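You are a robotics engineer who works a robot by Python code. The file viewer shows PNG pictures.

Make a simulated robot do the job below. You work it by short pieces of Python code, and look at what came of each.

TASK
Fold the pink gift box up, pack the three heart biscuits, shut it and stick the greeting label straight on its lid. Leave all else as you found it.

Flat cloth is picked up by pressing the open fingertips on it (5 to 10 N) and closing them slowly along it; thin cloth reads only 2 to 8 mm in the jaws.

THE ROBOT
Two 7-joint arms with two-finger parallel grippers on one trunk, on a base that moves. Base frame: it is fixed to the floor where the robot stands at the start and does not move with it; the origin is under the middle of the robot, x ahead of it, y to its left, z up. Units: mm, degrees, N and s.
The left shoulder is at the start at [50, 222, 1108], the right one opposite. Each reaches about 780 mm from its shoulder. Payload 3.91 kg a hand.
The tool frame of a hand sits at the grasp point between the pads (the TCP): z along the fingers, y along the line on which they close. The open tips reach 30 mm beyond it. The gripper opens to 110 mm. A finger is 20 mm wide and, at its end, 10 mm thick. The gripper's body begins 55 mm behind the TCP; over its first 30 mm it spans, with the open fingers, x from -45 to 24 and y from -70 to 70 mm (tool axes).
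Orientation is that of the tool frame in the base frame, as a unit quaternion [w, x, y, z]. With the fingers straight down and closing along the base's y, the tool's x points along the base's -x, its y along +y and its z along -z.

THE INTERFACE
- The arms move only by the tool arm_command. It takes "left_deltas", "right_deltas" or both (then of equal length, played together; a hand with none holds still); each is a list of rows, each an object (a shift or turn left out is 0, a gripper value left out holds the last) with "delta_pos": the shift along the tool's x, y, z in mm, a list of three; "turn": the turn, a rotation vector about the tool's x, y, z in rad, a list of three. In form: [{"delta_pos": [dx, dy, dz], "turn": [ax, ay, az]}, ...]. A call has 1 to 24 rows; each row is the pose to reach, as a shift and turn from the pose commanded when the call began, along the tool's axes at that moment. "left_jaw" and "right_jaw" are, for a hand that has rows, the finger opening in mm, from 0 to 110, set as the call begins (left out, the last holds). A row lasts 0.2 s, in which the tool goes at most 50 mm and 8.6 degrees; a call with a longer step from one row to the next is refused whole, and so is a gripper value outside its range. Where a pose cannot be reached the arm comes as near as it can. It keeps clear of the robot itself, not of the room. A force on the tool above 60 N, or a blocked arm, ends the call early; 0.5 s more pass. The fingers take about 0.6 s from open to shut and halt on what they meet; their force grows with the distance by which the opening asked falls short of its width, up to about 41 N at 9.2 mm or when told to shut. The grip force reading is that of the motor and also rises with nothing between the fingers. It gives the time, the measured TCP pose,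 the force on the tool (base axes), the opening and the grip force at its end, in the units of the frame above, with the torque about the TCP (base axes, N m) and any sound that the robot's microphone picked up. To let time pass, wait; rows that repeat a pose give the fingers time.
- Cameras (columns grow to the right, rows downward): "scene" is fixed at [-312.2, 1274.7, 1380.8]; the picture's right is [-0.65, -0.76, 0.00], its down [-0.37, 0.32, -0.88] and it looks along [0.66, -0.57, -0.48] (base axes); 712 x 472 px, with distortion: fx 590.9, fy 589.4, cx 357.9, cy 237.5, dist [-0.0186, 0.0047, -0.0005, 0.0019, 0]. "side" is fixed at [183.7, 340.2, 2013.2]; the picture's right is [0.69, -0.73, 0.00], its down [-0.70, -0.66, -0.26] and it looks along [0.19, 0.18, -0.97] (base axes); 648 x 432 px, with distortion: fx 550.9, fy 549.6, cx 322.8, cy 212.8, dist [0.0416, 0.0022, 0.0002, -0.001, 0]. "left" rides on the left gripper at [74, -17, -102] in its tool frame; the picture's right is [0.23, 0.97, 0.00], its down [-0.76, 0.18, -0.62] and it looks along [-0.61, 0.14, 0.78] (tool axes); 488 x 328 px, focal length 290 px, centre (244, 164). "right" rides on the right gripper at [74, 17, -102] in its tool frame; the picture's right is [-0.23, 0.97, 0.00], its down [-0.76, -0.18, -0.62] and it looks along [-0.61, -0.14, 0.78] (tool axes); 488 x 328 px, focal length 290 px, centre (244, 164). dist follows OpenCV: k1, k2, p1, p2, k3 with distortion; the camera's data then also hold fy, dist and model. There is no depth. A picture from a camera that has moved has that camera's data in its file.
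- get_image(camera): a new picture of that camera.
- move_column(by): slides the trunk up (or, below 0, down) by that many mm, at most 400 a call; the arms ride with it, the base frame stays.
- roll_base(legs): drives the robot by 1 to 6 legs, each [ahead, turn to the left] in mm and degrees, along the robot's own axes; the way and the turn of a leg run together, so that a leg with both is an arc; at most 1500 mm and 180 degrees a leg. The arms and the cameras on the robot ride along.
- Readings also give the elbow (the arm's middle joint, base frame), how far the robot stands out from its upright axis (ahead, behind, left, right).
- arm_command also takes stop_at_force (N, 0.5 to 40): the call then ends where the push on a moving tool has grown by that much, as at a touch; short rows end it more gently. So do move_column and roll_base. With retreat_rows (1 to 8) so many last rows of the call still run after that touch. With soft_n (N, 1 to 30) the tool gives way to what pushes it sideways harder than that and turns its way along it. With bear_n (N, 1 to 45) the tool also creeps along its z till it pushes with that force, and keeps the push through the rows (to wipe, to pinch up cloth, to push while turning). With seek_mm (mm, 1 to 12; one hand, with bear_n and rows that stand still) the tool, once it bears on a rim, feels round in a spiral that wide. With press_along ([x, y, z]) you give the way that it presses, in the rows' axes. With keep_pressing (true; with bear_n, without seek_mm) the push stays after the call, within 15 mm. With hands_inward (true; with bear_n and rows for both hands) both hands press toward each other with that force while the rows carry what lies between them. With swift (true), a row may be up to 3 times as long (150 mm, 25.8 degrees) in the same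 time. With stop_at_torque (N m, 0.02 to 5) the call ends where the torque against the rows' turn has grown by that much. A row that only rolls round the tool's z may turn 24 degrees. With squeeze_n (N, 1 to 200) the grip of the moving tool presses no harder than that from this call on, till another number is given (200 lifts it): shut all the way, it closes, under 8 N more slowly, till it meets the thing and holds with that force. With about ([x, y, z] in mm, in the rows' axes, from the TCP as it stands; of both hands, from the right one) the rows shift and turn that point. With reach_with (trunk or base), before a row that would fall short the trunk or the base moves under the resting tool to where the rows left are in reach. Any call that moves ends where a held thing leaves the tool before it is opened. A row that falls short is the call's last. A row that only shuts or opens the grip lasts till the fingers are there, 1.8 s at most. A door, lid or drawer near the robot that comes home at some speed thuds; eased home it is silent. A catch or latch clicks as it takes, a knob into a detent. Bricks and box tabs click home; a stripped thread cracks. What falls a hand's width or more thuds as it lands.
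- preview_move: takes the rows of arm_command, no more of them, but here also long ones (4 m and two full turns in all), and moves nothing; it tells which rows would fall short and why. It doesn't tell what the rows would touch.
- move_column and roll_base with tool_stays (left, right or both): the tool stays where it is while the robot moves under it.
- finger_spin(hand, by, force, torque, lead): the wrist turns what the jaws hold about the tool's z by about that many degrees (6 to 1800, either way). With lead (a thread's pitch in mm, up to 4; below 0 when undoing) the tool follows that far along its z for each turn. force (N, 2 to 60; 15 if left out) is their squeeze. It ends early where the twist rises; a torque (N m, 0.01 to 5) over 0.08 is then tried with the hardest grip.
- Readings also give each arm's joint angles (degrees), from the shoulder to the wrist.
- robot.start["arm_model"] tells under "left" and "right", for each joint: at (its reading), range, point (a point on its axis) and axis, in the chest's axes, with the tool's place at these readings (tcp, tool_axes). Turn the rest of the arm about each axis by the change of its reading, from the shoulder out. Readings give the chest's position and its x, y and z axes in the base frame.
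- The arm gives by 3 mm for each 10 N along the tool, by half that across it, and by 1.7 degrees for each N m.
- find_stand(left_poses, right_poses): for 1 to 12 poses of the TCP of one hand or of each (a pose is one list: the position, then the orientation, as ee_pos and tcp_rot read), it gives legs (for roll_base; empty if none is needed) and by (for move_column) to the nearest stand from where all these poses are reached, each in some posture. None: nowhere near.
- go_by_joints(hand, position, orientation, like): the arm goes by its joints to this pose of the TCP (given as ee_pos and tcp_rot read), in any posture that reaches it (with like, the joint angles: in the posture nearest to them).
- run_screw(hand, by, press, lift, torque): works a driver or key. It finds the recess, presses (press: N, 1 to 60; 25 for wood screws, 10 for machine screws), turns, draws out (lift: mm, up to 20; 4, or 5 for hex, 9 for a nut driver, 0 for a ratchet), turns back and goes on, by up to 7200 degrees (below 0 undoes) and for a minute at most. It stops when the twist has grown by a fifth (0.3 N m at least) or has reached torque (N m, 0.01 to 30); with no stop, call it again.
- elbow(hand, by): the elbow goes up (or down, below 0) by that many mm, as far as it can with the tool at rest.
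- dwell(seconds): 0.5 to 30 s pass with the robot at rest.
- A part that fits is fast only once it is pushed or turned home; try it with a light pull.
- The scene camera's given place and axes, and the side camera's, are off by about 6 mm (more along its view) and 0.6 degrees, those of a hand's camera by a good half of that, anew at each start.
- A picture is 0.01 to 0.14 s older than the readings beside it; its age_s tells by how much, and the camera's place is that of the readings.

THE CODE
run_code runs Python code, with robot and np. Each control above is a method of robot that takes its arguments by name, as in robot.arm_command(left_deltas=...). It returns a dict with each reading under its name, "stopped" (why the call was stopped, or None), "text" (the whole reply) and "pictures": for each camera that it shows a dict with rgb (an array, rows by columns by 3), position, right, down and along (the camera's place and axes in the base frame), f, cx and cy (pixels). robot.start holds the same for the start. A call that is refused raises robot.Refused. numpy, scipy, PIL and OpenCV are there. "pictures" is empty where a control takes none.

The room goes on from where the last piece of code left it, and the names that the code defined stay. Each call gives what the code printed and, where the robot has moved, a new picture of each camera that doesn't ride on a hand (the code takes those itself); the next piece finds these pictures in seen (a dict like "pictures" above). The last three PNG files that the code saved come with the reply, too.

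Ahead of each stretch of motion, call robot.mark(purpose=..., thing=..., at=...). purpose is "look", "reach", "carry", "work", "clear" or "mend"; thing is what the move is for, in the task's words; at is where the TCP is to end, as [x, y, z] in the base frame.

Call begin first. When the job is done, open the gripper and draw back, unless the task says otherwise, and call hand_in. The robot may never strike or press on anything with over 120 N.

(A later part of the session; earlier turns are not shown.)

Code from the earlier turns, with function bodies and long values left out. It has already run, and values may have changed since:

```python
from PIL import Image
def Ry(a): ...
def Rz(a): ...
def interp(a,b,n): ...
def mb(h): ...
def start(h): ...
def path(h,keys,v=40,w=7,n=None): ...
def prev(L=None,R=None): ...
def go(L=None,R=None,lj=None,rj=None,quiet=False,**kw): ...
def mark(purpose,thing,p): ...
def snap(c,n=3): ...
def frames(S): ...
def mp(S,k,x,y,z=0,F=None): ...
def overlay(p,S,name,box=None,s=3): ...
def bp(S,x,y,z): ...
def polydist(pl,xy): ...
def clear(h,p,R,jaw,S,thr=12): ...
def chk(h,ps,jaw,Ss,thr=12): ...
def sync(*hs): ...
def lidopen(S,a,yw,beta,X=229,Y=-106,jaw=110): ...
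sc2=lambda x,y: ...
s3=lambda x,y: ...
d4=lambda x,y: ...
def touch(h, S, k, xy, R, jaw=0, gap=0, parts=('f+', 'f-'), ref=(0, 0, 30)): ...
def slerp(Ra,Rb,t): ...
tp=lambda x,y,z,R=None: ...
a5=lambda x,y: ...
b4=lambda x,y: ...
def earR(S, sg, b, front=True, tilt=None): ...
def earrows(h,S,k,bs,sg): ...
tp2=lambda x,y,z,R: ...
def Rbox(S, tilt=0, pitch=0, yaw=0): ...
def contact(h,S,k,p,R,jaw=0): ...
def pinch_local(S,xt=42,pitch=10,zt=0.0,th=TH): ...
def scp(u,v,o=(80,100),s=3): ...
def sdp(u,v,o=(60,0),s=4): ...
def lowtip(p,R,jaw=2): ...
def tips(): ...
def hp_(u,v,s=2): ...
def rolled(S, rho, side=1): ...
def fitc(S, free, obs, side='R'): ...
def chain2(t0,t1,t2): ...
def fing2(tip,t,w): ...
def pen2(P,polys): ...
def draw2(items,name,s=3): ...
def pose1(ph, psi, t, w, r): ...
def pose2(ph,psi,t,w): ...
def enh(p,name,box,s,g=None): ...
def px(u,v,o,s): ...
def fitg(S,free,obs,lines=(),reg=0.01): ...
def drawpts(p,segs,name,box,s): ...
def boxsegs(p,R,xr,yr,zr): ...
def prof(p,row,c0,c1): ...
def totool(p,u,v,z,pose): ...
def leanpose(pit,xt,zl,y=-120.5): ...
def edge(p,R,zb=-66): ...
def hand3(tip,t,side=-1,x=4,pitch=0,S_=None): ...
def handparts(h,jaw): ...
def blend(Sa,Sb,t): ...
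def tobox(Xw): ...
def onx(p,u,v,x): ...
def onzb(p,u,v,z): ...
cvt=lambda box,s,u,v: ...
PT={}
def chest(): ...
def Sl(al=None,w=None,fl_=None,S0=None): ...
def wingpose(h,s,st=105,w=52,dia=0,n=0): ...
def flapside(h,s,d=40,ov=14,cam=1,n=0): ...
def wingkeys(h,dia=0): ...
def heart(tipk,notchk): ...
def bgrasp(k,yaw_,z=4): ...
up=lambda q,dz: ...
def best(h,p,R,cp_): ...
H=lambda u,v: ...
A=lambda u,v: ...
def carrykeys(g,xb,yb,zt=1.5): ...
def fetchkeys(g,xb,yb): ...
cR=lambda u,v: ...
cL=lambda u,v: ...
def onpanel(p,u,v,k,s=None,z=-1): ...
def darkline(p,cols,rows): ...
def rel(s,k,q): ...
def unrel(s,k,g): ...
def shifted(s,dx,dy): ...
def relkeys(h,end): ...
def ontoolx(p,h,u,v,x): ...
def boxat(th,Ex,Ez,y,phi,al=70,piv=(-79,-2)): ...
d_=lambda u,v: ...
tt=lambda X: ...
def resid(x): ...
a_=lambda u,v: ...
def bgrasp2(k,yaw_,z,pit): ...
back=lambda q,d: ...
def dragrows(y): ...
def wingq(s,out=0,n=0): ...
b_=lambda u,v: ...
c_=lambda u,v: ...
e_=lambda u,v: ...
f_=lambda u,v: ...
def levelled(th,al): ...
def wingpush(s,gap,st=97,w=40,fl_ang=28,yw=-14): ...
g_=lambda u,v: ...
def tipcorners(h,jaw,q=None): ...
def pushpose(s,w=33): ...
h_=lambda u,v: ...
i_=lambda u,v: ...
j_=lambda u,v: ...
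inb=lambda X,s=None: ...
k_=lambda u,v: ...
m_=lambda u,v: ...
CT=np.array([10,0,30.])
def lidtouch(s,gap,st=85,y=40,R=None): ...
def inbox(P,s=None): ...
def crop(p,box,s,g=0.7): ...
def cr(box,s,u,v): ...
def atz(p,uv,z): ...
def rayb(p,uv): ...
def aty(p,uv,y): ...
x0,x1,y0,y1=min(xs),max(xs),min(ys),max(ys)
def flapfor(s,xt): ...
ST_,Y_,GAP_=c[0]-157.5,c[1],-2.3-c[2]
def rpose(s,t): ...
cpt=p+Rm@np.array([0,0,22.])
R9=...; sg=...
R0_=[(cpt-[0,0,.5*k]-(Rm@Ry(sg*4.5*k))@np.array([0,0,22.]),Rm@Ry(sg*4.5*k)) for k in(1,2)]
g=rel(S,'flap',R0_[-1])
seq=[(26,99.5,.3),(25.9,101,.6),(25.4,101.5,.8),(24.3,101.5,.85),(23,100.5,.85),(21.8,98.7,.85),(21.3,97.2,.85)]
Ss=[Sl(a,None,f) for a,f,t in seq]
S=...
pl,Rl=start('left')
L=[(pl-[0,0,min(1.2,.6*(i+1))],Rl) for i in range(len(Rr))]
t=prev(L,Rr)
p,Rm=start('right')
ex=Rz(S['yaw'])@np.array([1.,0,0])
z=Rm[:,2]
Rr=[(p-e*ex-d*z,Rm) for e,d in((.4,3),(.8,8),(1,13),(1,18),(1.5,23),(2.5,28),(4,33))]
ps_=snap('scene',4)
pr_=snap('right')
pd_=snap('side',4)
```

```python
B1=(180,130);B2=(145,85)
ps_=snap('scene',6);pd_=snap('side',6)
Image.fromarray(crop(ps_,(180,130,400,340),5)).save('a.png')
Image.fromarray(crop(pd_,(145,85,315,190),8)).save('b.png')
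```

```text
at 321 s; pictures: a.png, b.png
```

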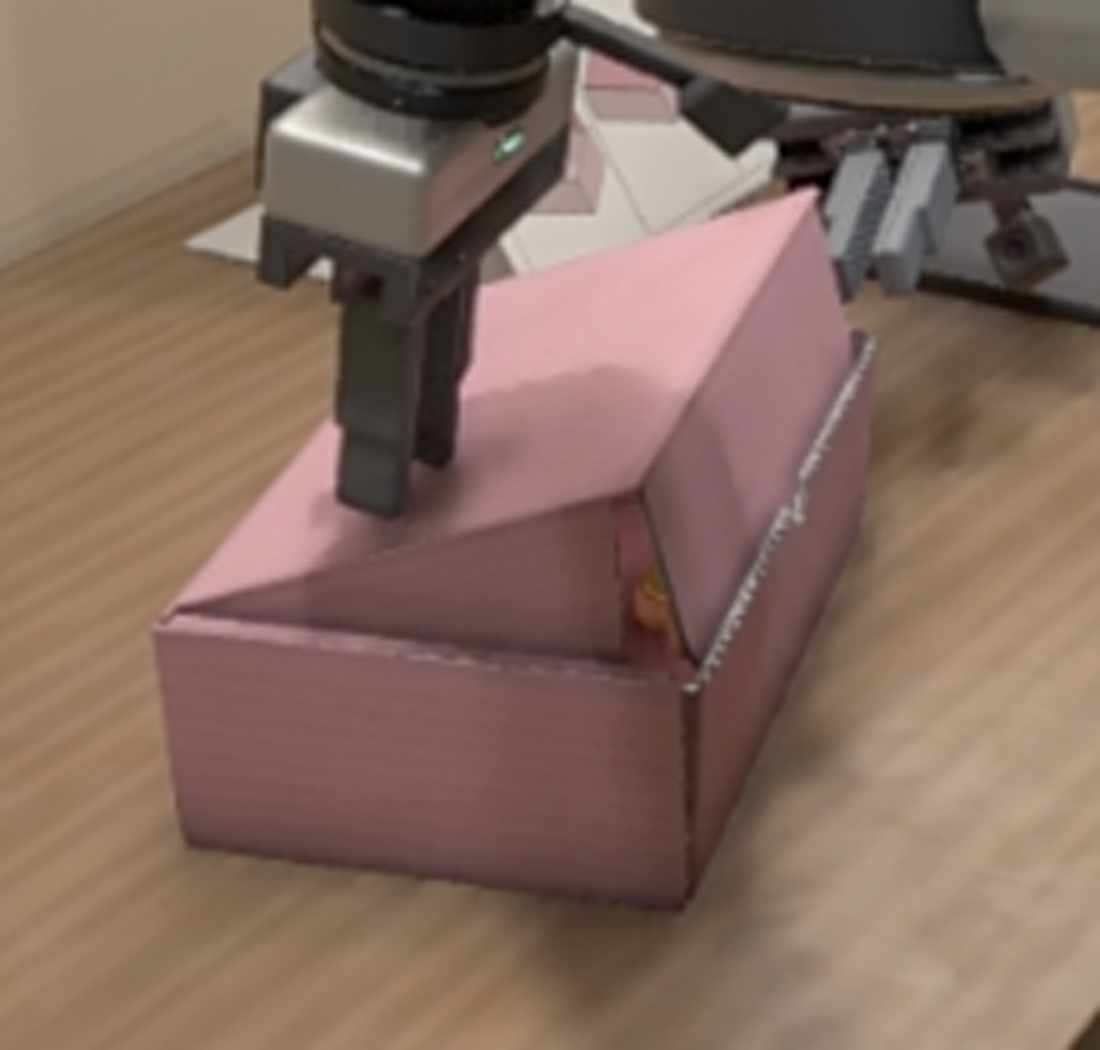

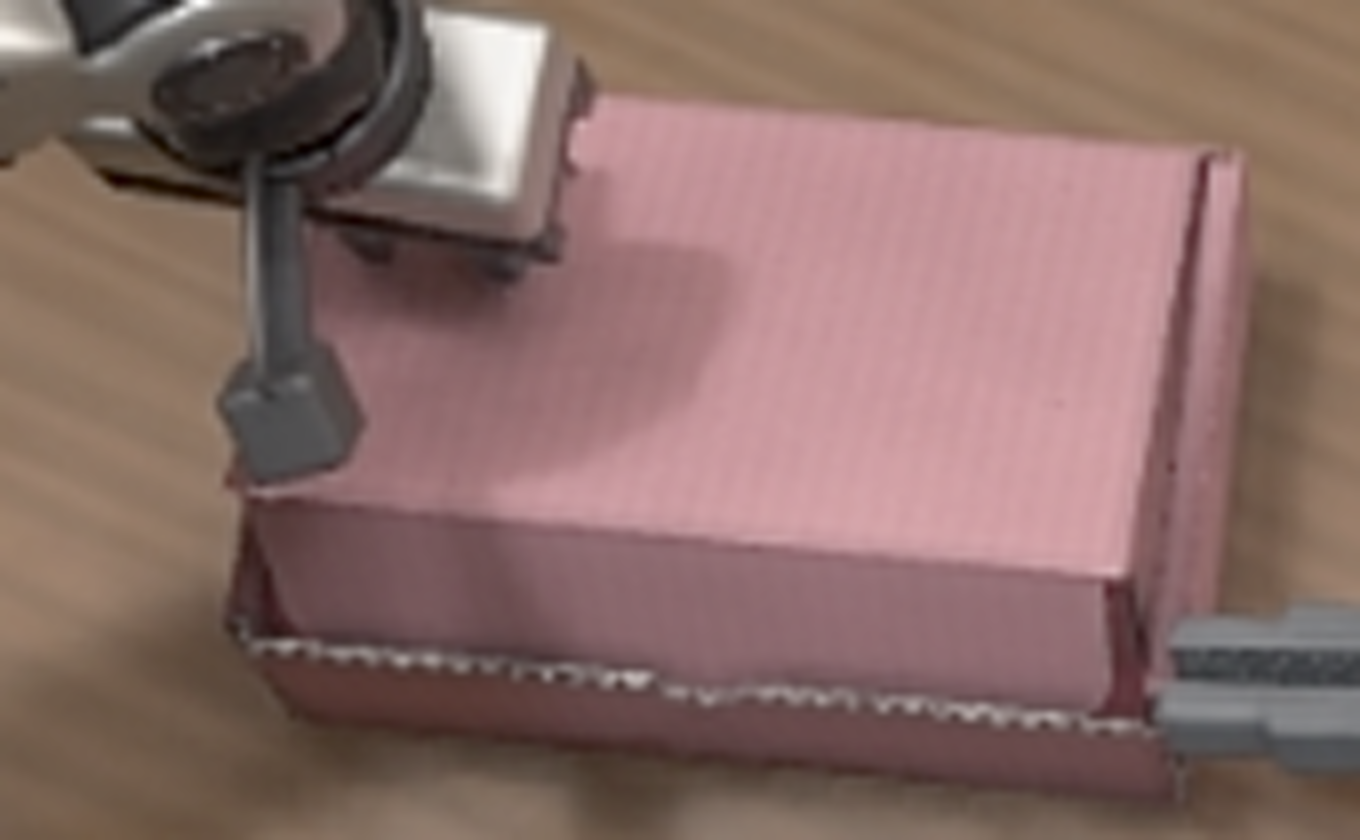

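```python
obs=[(ps_,'oL',(x1,y0,-2),cr(B1,5,185,843)),(ps_,'oL',(x0,y0,-2),cr(B1,5,686,908)),(ps_,'oL',(x1,y1,-2),cr(B1,5,155,628)),(ps_,'oL',(x0,y1,-2),cr(B1,5,682,690)),
 (ps_,'f',(-157,121,-1),cr(B1,5,695,688)),(ps_,'f',(-157,-121,-1),cr(B1,5,872,343)),(ps_,'flap',(312,108,-2),cr(B1,5,640,487)),(ps_,'lid',(312,-112,-2),cr(B1,5,815,189)),
 (pd_,'lid',(312,112,-2),cr(B2,8,226,487)),(pd_,'lid',(312,-112,-2),cr(B2,8,1125,577)),(pd_,'lid',(157.5,-112,-2),cr(B2,8,1198,153)),(pd_,'oR',(x1,-y1,-2),cr(B2,8,1242,152)),
 (pd_,'f',(-157,121,-1),cr(B2,8,240,638)),(pd_,'f',(-79,121,-2),cr(B2,8,300,714)),(pd_,'f',(-79,-121,-2),cr(B2,8,1180,800))]
S=fitg(S,['x','y','yaw','f','b','lid','flap'],obs,[(ps_,'flap',(312,108,-1),(366,108,-1),cr(B1,5,690,645))])
al0=180-S['b']-S['lid'];print('alpha',al0)
pl,Rl=start('left');Rf,tf=frames(S)['lid'];c=Rf.T@(pl+Rl@CT-tf);print('left edge s,y,gap',c[0]-157.5,c[1],-2.3-c[2])
RT2=Rbox(S,0,8)
g0=-2.3-c[2]
L0=path('left',[lidtouch(S,g0+4,90,62,slerp(Rl,RT2,.3) if False else Rl),lidtouch(S,g0+4,115,38,RT2),lidtouch(S,g0,122,30,RT2)],v=20)
L1=[lidtouch(Sl(al),g0-1,122,30,RT2) for al in np.linspace(al0,0,10)[1:]]
chk('left',L0,24,S,3)
t=prev(L0+L1)
if 'every row is in reach' in t:
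    mark('reach','lid of the gift box',L0[-1][0]);r=go(L0,None,quiet=True)
    mark('work','lid of the gift box',L1[-1][0]);r=go(L1,None,stop_at_force=14)
    if not r['stopped']: S=Sl(0,None,90)
    ps_=snap('scene',4);pr_=snap('right');pd_=snap('side',4)
    Image.fromarray(crop(ps_,(180,130,400,340),5)).save('a.png')
    Image.fromarray(crop(pd_,(145,85,315,190),8)).save('b.png')
    Image.fromarray(overlay(pr_,S,None,None,2)).save('c.png')
```

```text
{'x': 91.9, 'y': -22.6, 'yaw': 17.9, 'f': 86.1, 'b': 90.2, 'lid': 69.1, 'flap': 95.7} res [0.2 0.4 1.7 1.9 0.7 1.6 0.5 0.7 0.  1.  0.5 1.  0.7 1.4 0.9] [-0.]
alpha 20.782462702700442
left edge s,y,gap 74.62350351659458 75.72641449004831 -0.4274969697226463
left 0 [('f-', 'lid', 2)]
left 4 [('f+', 'lid', 0), ('f-', 'lid', 0)]
PREVIEW 14 0 every row is in reach
  > left joints allow a turn about the tool's z of: [240.0, -100.0]
  > left joints allow a turn about the tool's z of: [240.0, -100.0]
t=324.3 left: tcp [ 49.7  -6.1 111. ] z [0.13, 0.04, -0.99] x [-0.94, -0.31, -0.14] F [-0.4 -1.   3.9] T [-0.05, 0.05, 0.01] jaw 23.9 0.1 q [88, -4, -106, 58, 90, -73, 70]
t=324.3 right: tcp [  62.2 -194.3  100.3] z [-0.31, 0.94, -0.15] x [-0.16, -0.21, -0.96] F [ 0.2  0.3 -0.4] T [-0.03, 0.04, 0.01] jaw 9.4 0.1 q [49, 27, -27, 29, 115, -107, -95]
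at 324 s; pictures: scene, side, a.png, b.png, c.png
```

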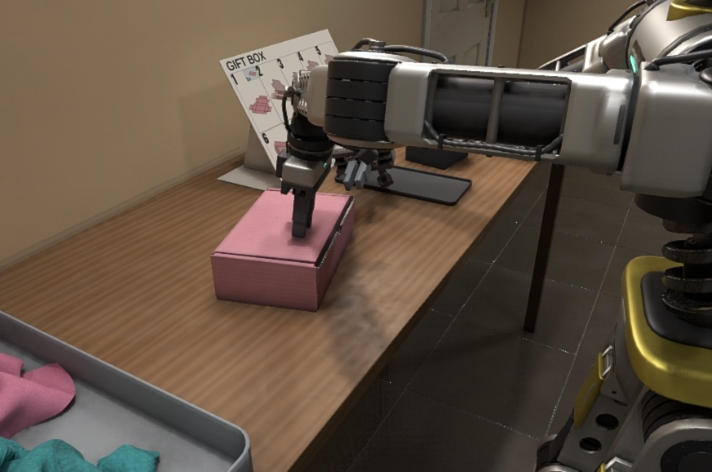

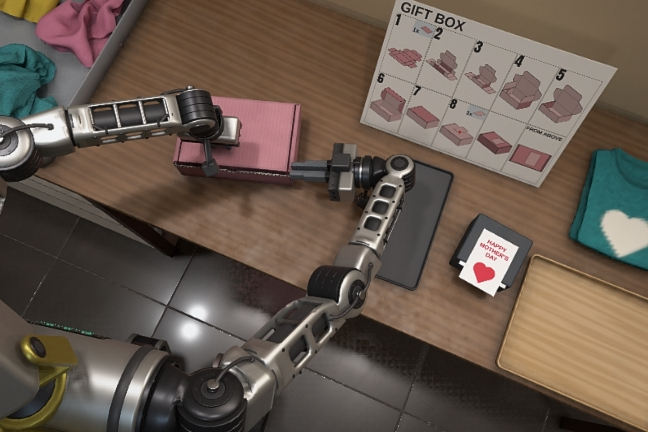

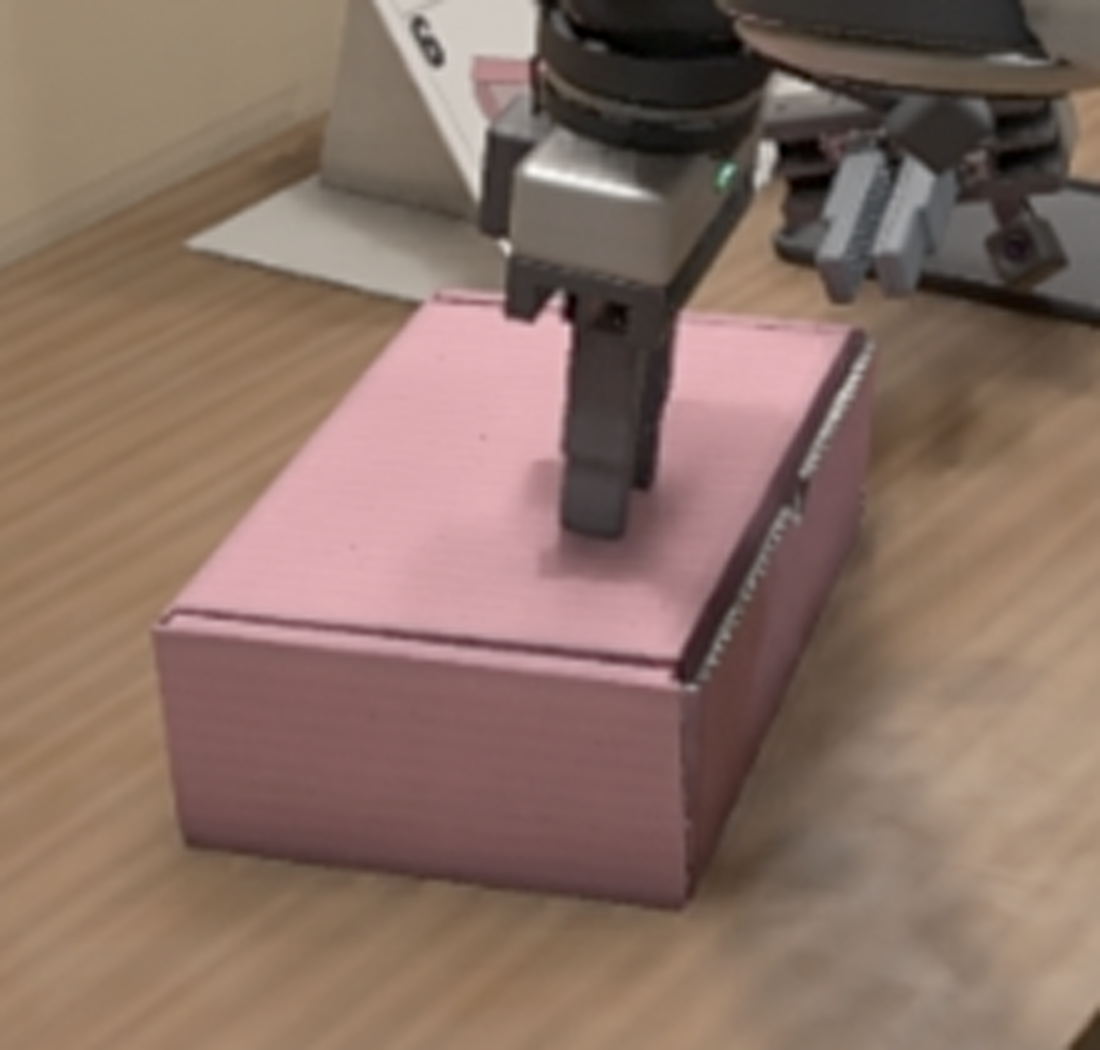

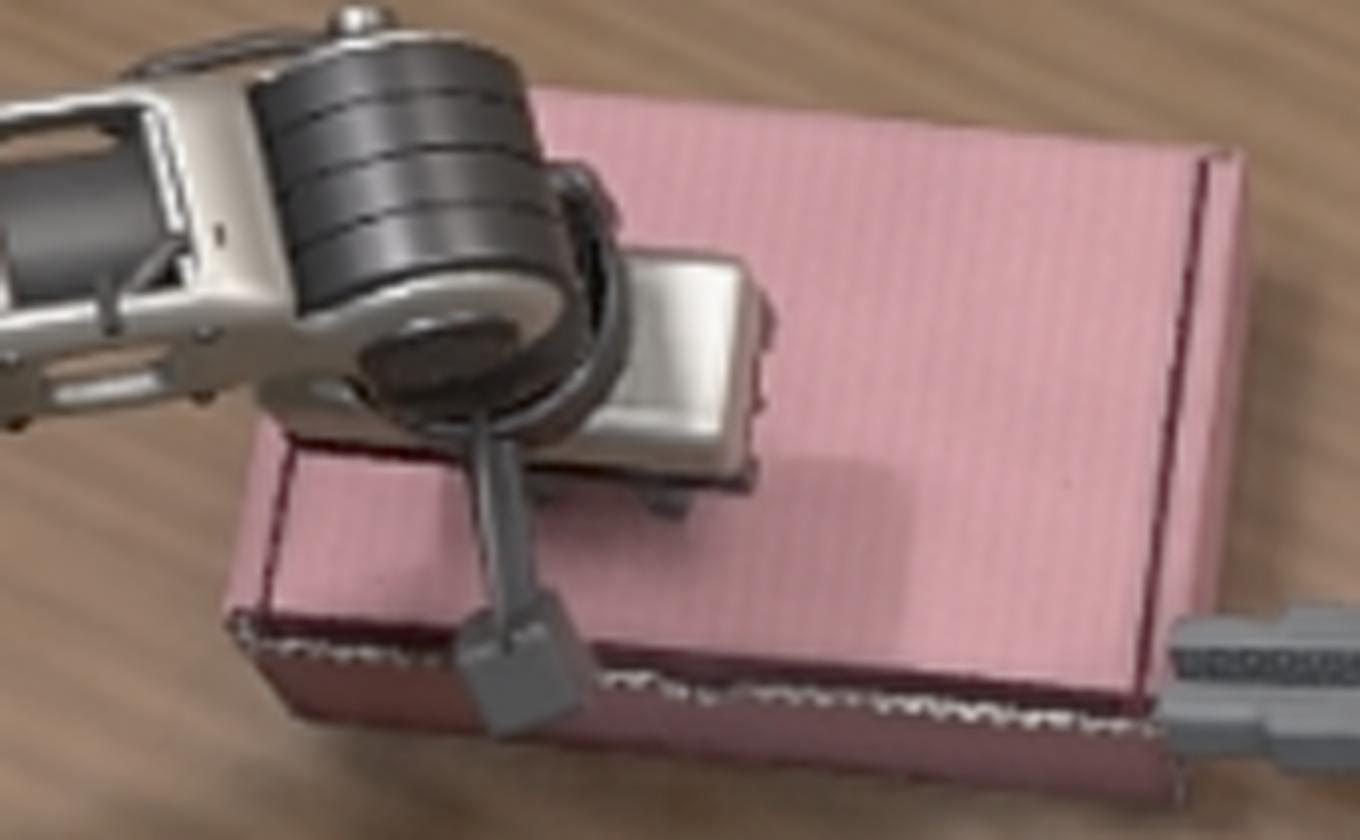

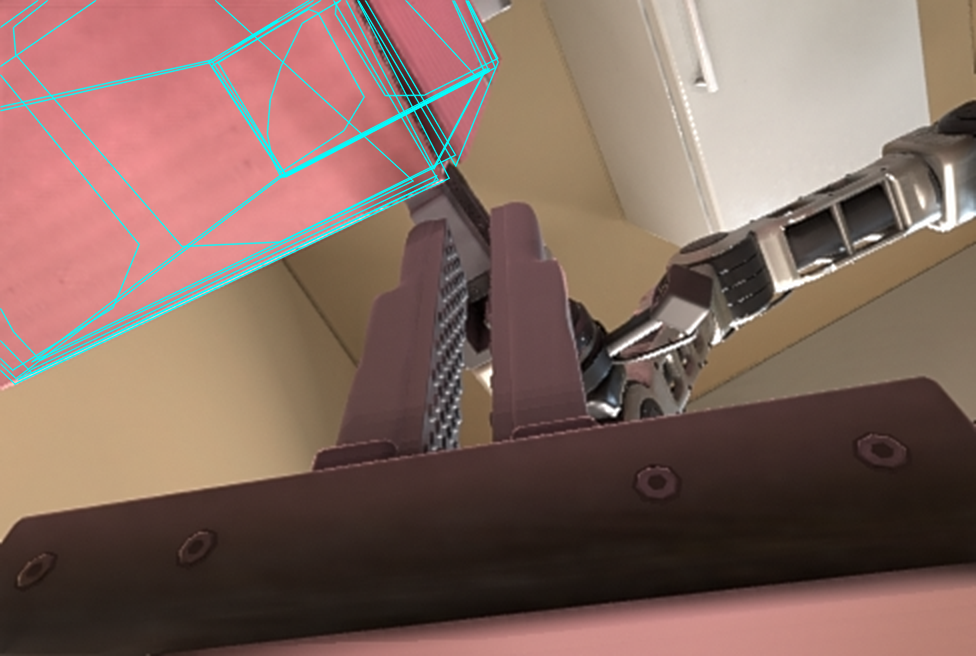

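```python
Rb=Rz(S['yaw'])
def Rhor(yaw,pitch=0):
    # fingers level, pointing along yaw; jaws close vertically; camera on the hand's left
    return Rz(yaw)@Ry(pitch)@np.array([[0,0,1.],[1,0,0],[0,1,0]])
print(np.linalg.det(Rhor(0)))
Rw=Rhor(S['yaw']+80,8)
def tipat(x,y,z,R): return (bp(S,x,y,z)-R@np.array([-10,0,25.]),R)
p,Rm=start('right');print(inbox(p))
mid=(bp(S,-103,-150,95),interp((p,Rm),(p,Rw),2)[0][1])
Rr=path('right',[mid,tipat(-93,-95,64,Rw)],v=30,w=8)
pl,Rl=start('left');L=[(pl-[0,0,min(3.5,1.0*(i+1))],Rl) for i in range(len(Rr))]
Rp=[tipat(x,-95,64,Rw) for x in(-89,-86,-84,-82,-80,-78.5)]
chk('right',Rr,4,S,5);print(clear('right',*Rp[-1],4,S,5))
print(len(Rr));t=prev(L,Rr);t=prev(None,Rr+Rp)
```

```text
1.0
[[ -79.  -152.9  100.2]]
right 0 [('f-', 'oR', 4), ('f-', 'sR', 4)]
right 1 [('f-', 'oR', 4)]
right 2 [('f-', 'f', 5)]
[('f+', 'f', -1), ('f+', 'lid', 2), ('f+', 'flap', 1), ('f+', 'eFR', 0), ('f+', 'oR', 2), ('f+', 'sR', 5), ('f+', 'iR', 5), ('f-', 'f', -1), ('f-', 'flap', 1), ('f-', 'eFR', -1), ('f-', 'oR', 2)]
12
PREVIEW 12 12 every row is in reach
PREVIEW 0 18 every row is in reach
at 324 s; pictures: scene, side
```

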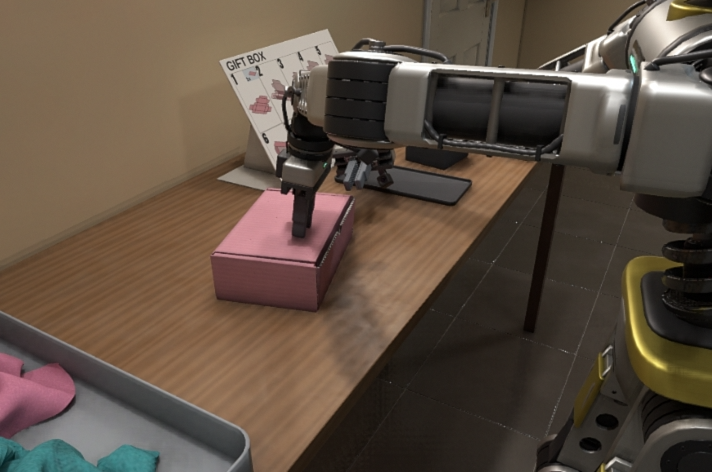

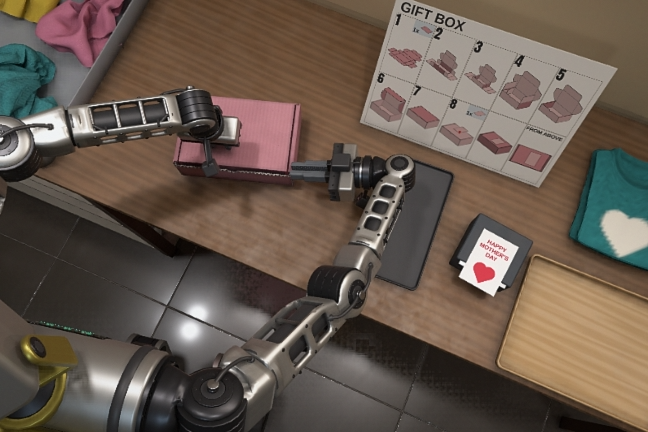

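```python
Rw=Rhor(S['yaw']+50,10)
def tipat(x,y,z,R): return (bp(S,x,y,z)-R@np.array([-9,0,29.]),R)
p,Rm=start('right')
mid=(bp(S,-112,-140,100),interp((p,Rm),(p,Rw),5)[1][1])
Rr=path('right',[mid,tipat(-94,-30,64,Rw)],v=30,w=8)
pl,Rl=start('left');L=[(pl-[0,0,min(3.5,1.0*(i+1))],Rl) for i in range(len(Rr))]
Rp=[tipat(x,-30,64,Rw) for x in(-89,-86,-84,-82,-80,-78.5)]
chk('right',Rr,9,S,6);print(clear('right',*Rp[-1],4,S,5));print(len(Rr))
t=prev(L,Rr)+prev(None,Rr+Rp)
if t.count('every row is in reach')==2:
    mark('mend','front wall of the gift box',Rp[-1][0])
    r=go(L,Rr,rj=4)
    r=go(None,Rp,stop_at_force=7)
    ps_=snap('scene',4);pr_=snap('right');pd_=snap('side',4)
    Image.fromarray(crop(ps_,(180,130,400,340),5)).save('a.png')
    Image.fromarray(crop(pd_,(145,85,315,190),8)).save('b.png')
    Image.fromarray(overlay(pr_,S,None,None,2)).save('c.png')
```

```text
right 0 [('f-', 'oR', 3), ('f-', 'sR', 3)]
right 1 [('f-', 'oR', 2), ('f-', 'sR', 4)]
right 2 [('f-', 'f', 5)]
[('f+', 'f', -1), ('f+', 'lid', 1), ('f+', 'flap', -1), ('f-', 'f', -1), ('f-', 'flap', 1)]
13
PREVIEW 13 13 every row is in reach
PREVIEW 0 19 every row is in reach
  > left joints allow a turn about the tool's z of: [240.0, -100.0]
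  > right joints allow a turn about the tool's z of: [200.0, -180.0]
t=327.4 left: tcp [ 49.1  -6.3 105.6] z [0.13, 0.04, -0.99] x [-0.94, -0.3, -0.14] F [0.4 0.8 0.9] T [-0.0, -0.04, 0.02] jaw 23.9 0.0 q [88, -4, -106, 57, 90, -73, 70]
t=327.4 right: tcp [ -10.1 -103.6   67.4] z [0.37, 0.91, -0.18] x [-0.93, 0.38, 0.0] F [ 0.1 -0.1 -0.6] T [0.01, 0.01, 0.01] jaw 3.1 0.0 q [6, 41, -30, 98, 121, -29, 4]
  > right joints allow a turn about the tool's z of: [200.0, -180.0]
t=329.2 left: tcp [ 49.   -6.4 105.3] z [0.13, 0.04, -0.99] x [-0.94, -0.3, -0.14] F [-0.5  0.3  1. ] T [0.01, -0.0, 0.02] jaw 24.0 0.1 q [88, -4, -106, 57, 90, -73, 70]
t=329.2 right: tcp [  6.8 -99.1  68.7] z [0.37, 0.91, -0.17] x [-0.93, 0.38, -0.0] F [-1.  -0.5  0.9] T [0.0, -0.02, -0.01] jaw 3.1 0.1 q [10, 40, -31, 95, 120, -30, 4]
at 329 s; pictures: scene, side, a.png, b.png, c.png
```

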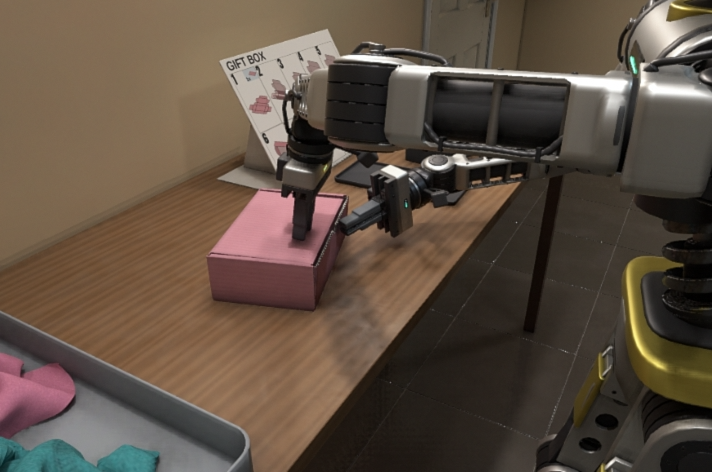

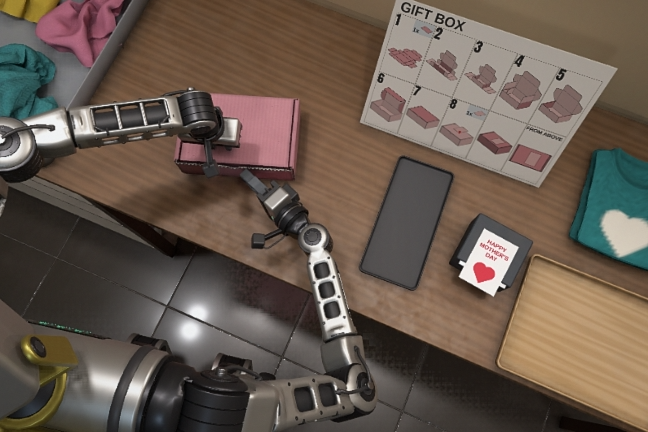

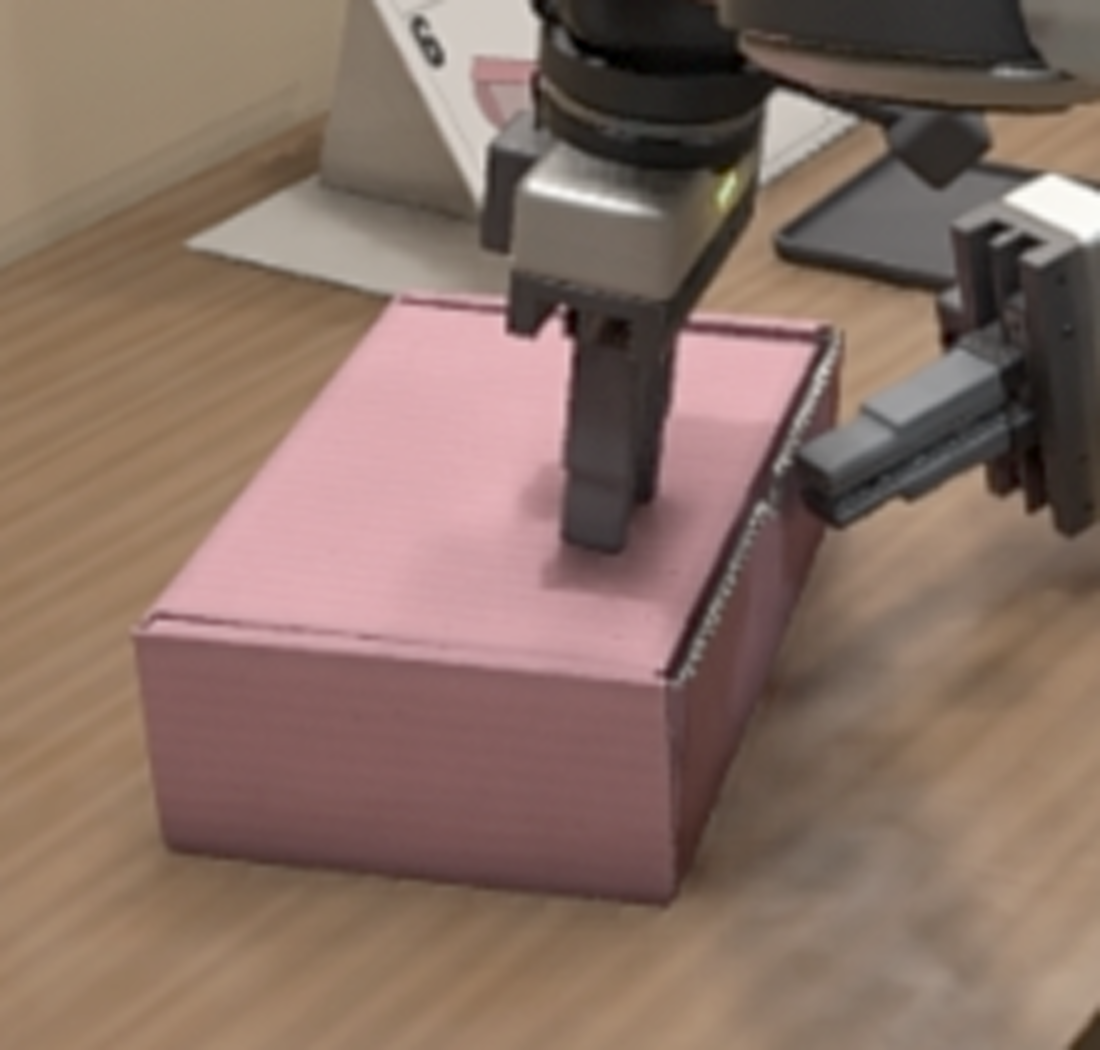

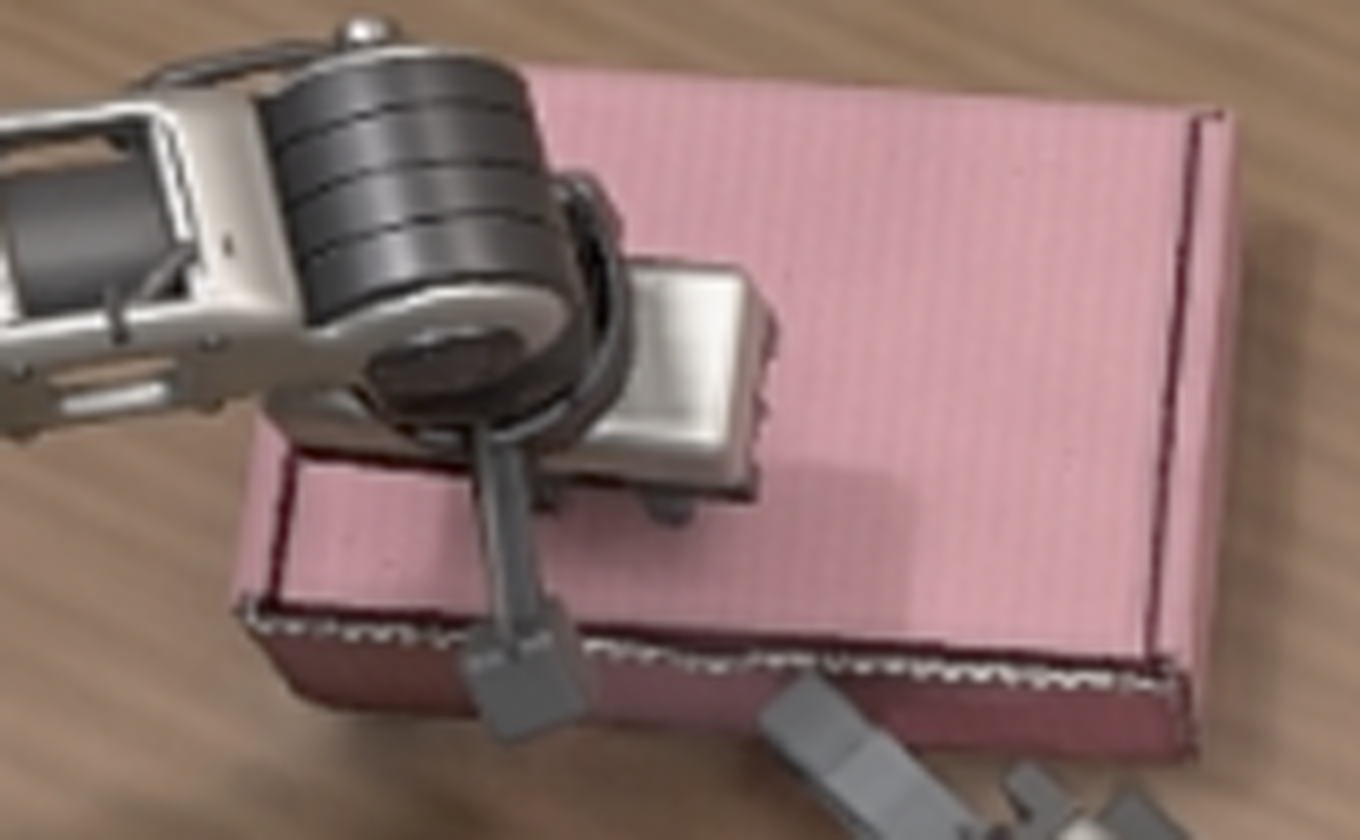

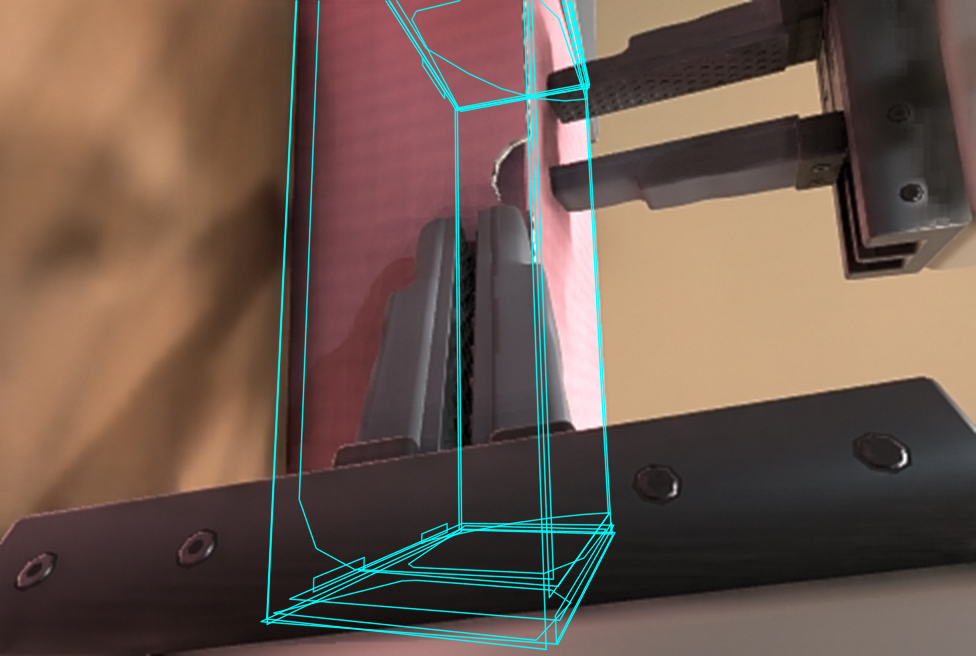

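```python
obs=[(ps_,'oL',(x1,y0,-2),cr(B1,5,166,848)),(ps_,'oL',(x0,y0,-2),cr(B1,5,671,906)),(ps_,'oL',(x1,y1,-2),cr(B1,5,135,634)),(ps_,'oL',(x0,y1,-2),cr(B1,5,666,687)),
 (ps_,'f',(-157,121,-1),cr(B1,5,678,683)),(ps_,'f',(-157,-121,-1),cr(B1,5,840,335)),(ps_,'lid',(312,-112,-2),cr(B1,5,816,343)),(ps_,'oR',(x1,-y1,-1),cr(B1,5,397,294)),
 (pd_,'lid',(312,112,-2),cr(B2,8,282,598)),(pd_,'lid',(312,-112,-2),cr(B2,8,1143,658)),(pd_,'lid',(157.5,-112,-2),cr(B2,8,1192,112)),(pd_,'oR',(x1,-y1,-2),cr(B2,8,1232,112)),
 (pd_,'f',(-157,121,-1),cr(B2,8,248,620)),(pd_,'f',(-157,-121,-1),cr(B2,8,1180,686)),(pd_,'f',(-79,121,-2),cr(B2,8,305,700)),(pd_,'f',(-79,-121,-2),cr(B2,8,1190,757))]
S=fitg(S,['x','y','yaw','f','b','lid'],obs);print('alpha',180-S['b']-S['lid'])
p,Rm=mb('right');print('finger corner',inbox(np.array([p+Rm@np.array([-10,y,30]) for y in(-11,0,11)])))
p,Rm=mb('left');print('left edge',inbox(p+Rm@CT))
```

```text
{'x': 99.8, 'y': -18.7, 'yaw': 19.7, 'f': 86.0, 'b': 91.2, 'lid': 90.1} res [0.2 0.7 2.  2.1 0.8 0.9 0.1 1.  0.3 0.9 1.  1.  0.6 1.7 1.6 1. ] []
alpha -1.2671543263641496
finger corner [[-88.7 -30.4  52.6]
 [-87.4 -29.   63.4]
 [-86.2 -27.5  74.3]]
left edge [[-49.3  28.9  74.2]]
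at 329 s; pictures: none, as the robot has not moved
```

```python
pl,Rl=start('left')
mark('work','lid of the gift box',pl-[0,0,2])
r=go([(pl,Rl)]*3,None,bear_n=9,keep_pressing=True)
p,Rm=start('right');ex=Rz(S['yaw'])@np.array([1.,0,0])
Rp=[(p+d*ex,Rm) for d in(2,4,6,7.5)]
mark('mend','front wall of the gift box',Rp[-1][0])
r=go(None,Rp,stop_at_force=7)
ps_=snap('scene',4);pr_=snap('right');pd_=snap('side',4)
Image.fromarray(crop(ps_,(180,130,400,340),5)).save('a.png')
Image.fromarray(crop(pd_,(145,85,315,190),8)).save('b.png')
Image.fromarray(crop(pr_,(0,0,488,328),2,.8)).save('c.png')
```

```text
> left joints allow a turn about the tool's z of: [240.0, -100.0]
t=330.0 left: tcp [ 48.3  -4.9 105.8] z [0.13, 0.04, -0.99] x [-0.94, -0.31, -0.14] F [-2.   0.8  8.8] T [-0.01, 0.14, -0.05] jaw 24.0 0.0 q [88, -4, -106, 57, 89, -73, 69]
t=330.0 right: tcp [  6.3 -98.8  68.6] z [0.37, 0.91, -0.18] x [-0.93, 0.38, -0.0] F [1.1 0.9 0. ] T [-0.01, -0.02, 0.03] jaw 3.1 0.0 q [10, 40, -31, 95, 120, -30, 4]
  > right joints allow a turn about the tool's z of: [190.0, -180.0]
t=331.1 left: tcp [ 48.8  -4.9 105.8] z [0.13, 0.04, -0.99] x [-0.94, -0.3, -0.14] F [-0.4  1.  10.5] T [0.05, 0.05, -0.01] jaw 23.9 0.0 q [88, -4, -106, 57, 89, -73, 70]
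t=331.1 right: tcp [ 13.  -97.   69.7] z [0.37, 0.91, -0.18] x [-0.93, 0.37, -0.0] F [-3.2 -1.7 -0.6] T [-0.03, -0.01, 0.05] jaw 3.4 0.0 q [11, 39, -31, 94, 120, -31, 4]
at 331 s; pictures: scene, side, a.png, b.png, c.png
```

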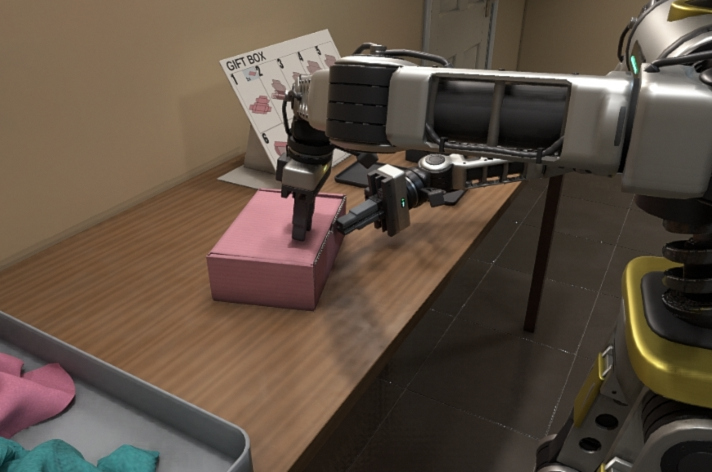

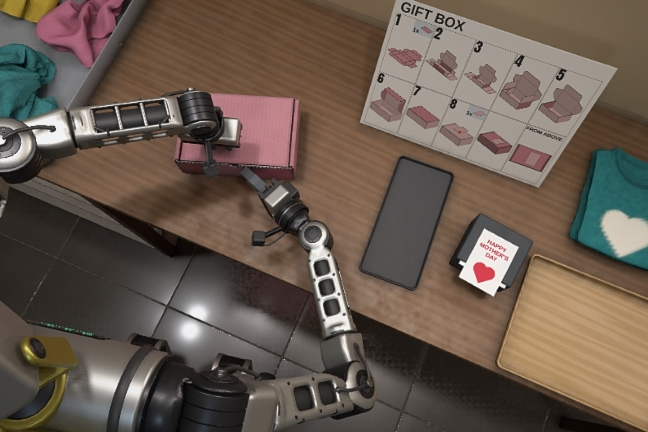

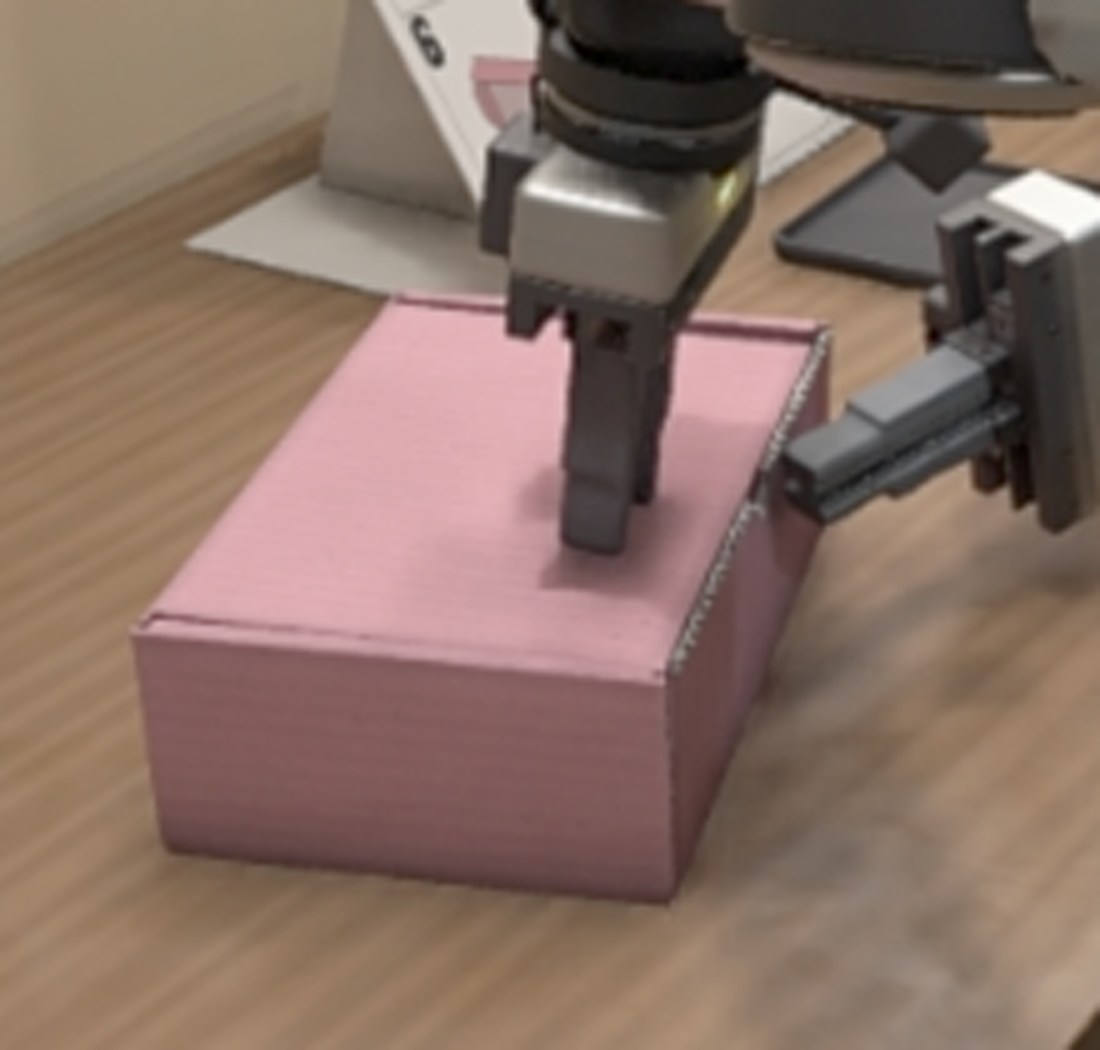

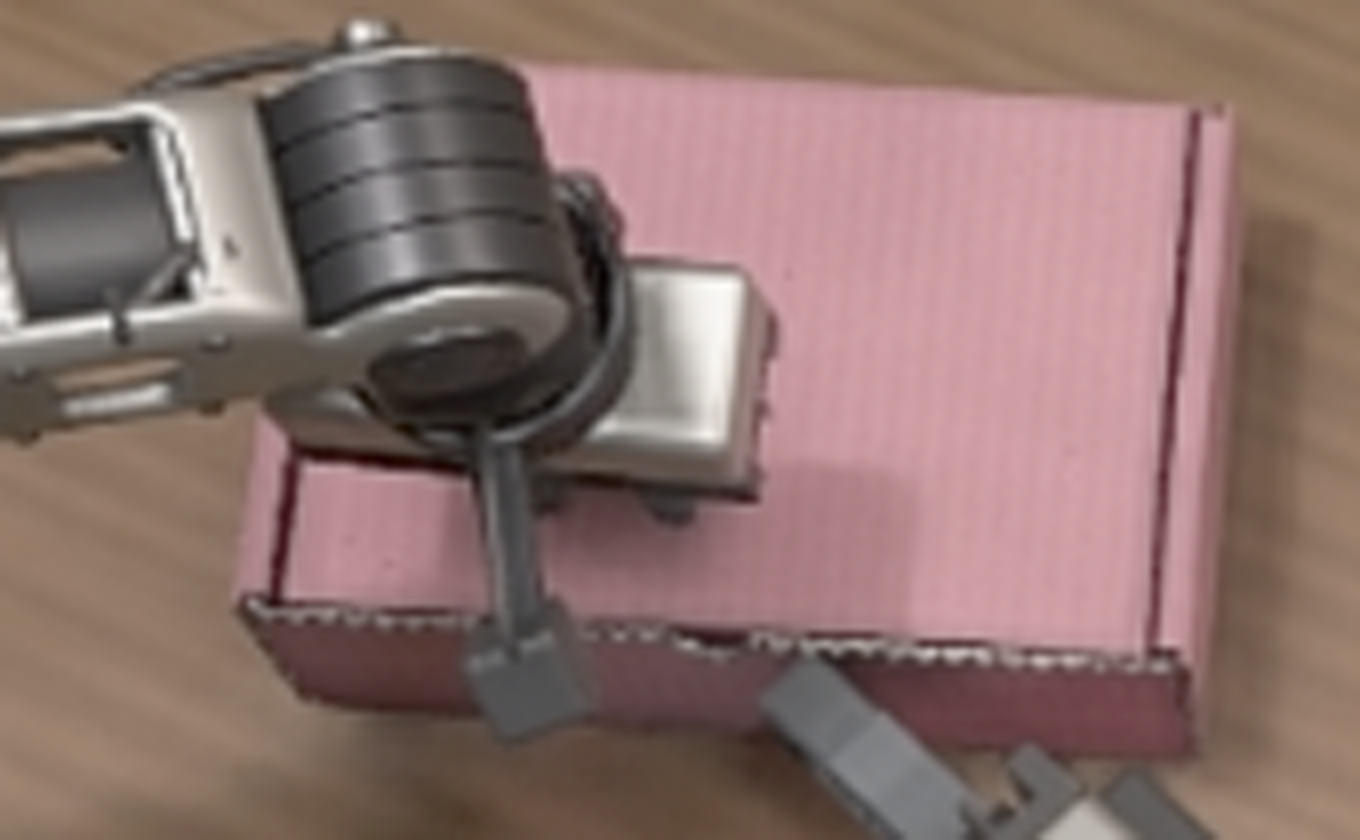

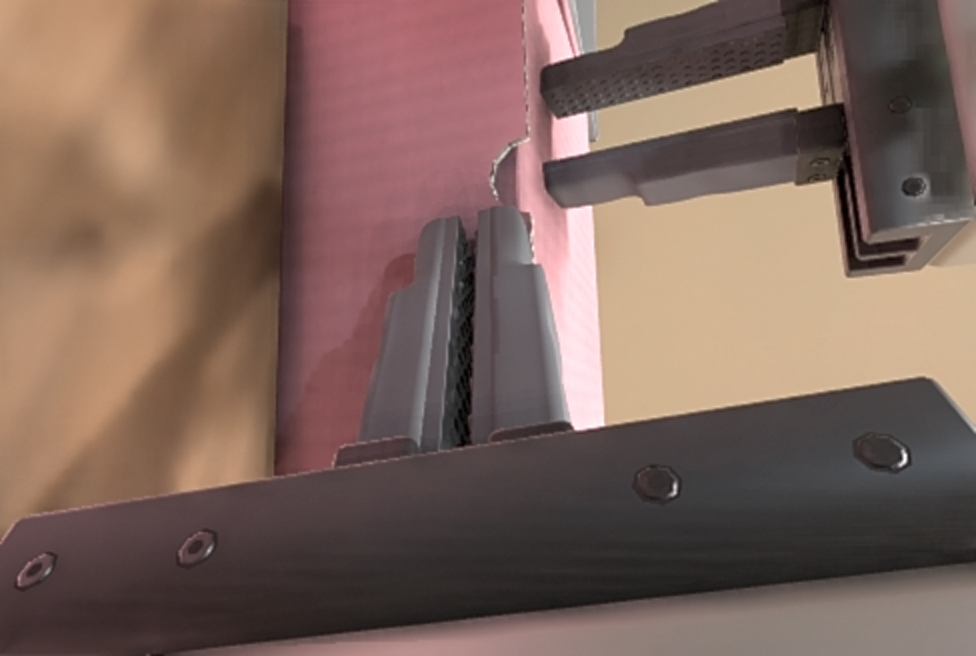

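```python
pd_=snap('side',10);ps_=snap('scene',6)
Image.fromarray(crop(pd_,(440,200,550,305),10,1)).save('a.png')
Image.fromarray(crop(pd_,(430,95,580,195),9,1)).save('b.png')
print(PT)
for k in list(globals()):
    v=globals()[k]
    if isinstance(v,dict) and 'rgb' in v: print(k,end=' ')
import glob;print(glob.glob('*.png'))
```

```text
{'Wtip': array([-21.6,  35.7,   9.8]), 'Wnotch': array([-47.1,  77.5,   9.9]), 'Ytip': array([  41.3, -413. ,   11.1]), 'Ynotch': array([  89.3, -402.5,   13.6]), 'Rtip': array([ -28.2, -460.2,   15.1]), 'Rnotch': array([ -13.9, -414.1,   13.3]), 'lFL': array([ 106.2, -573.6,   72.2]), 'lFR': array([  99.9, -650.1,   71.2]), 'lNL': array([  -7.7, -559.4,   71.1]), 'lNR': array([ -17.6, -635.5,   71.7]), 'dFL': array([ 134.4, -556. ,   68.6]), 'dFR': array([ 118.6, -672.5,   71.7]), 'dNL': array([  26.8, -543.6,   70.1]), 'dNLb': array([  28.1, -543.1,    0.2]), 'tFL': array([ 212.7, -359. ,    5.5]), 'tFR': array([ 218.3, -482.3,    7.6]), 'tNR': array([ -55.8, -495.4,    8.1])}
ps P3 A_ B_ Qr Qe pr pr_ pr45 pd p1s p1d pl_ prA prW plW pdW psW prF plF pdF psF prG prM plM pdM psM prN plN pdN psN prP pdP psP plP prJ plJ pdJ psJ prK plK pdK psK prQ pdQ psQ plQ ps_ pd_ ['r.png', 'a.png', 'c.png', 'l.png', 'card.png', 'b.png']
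at 331 s; pictures: a.png, b.png
```

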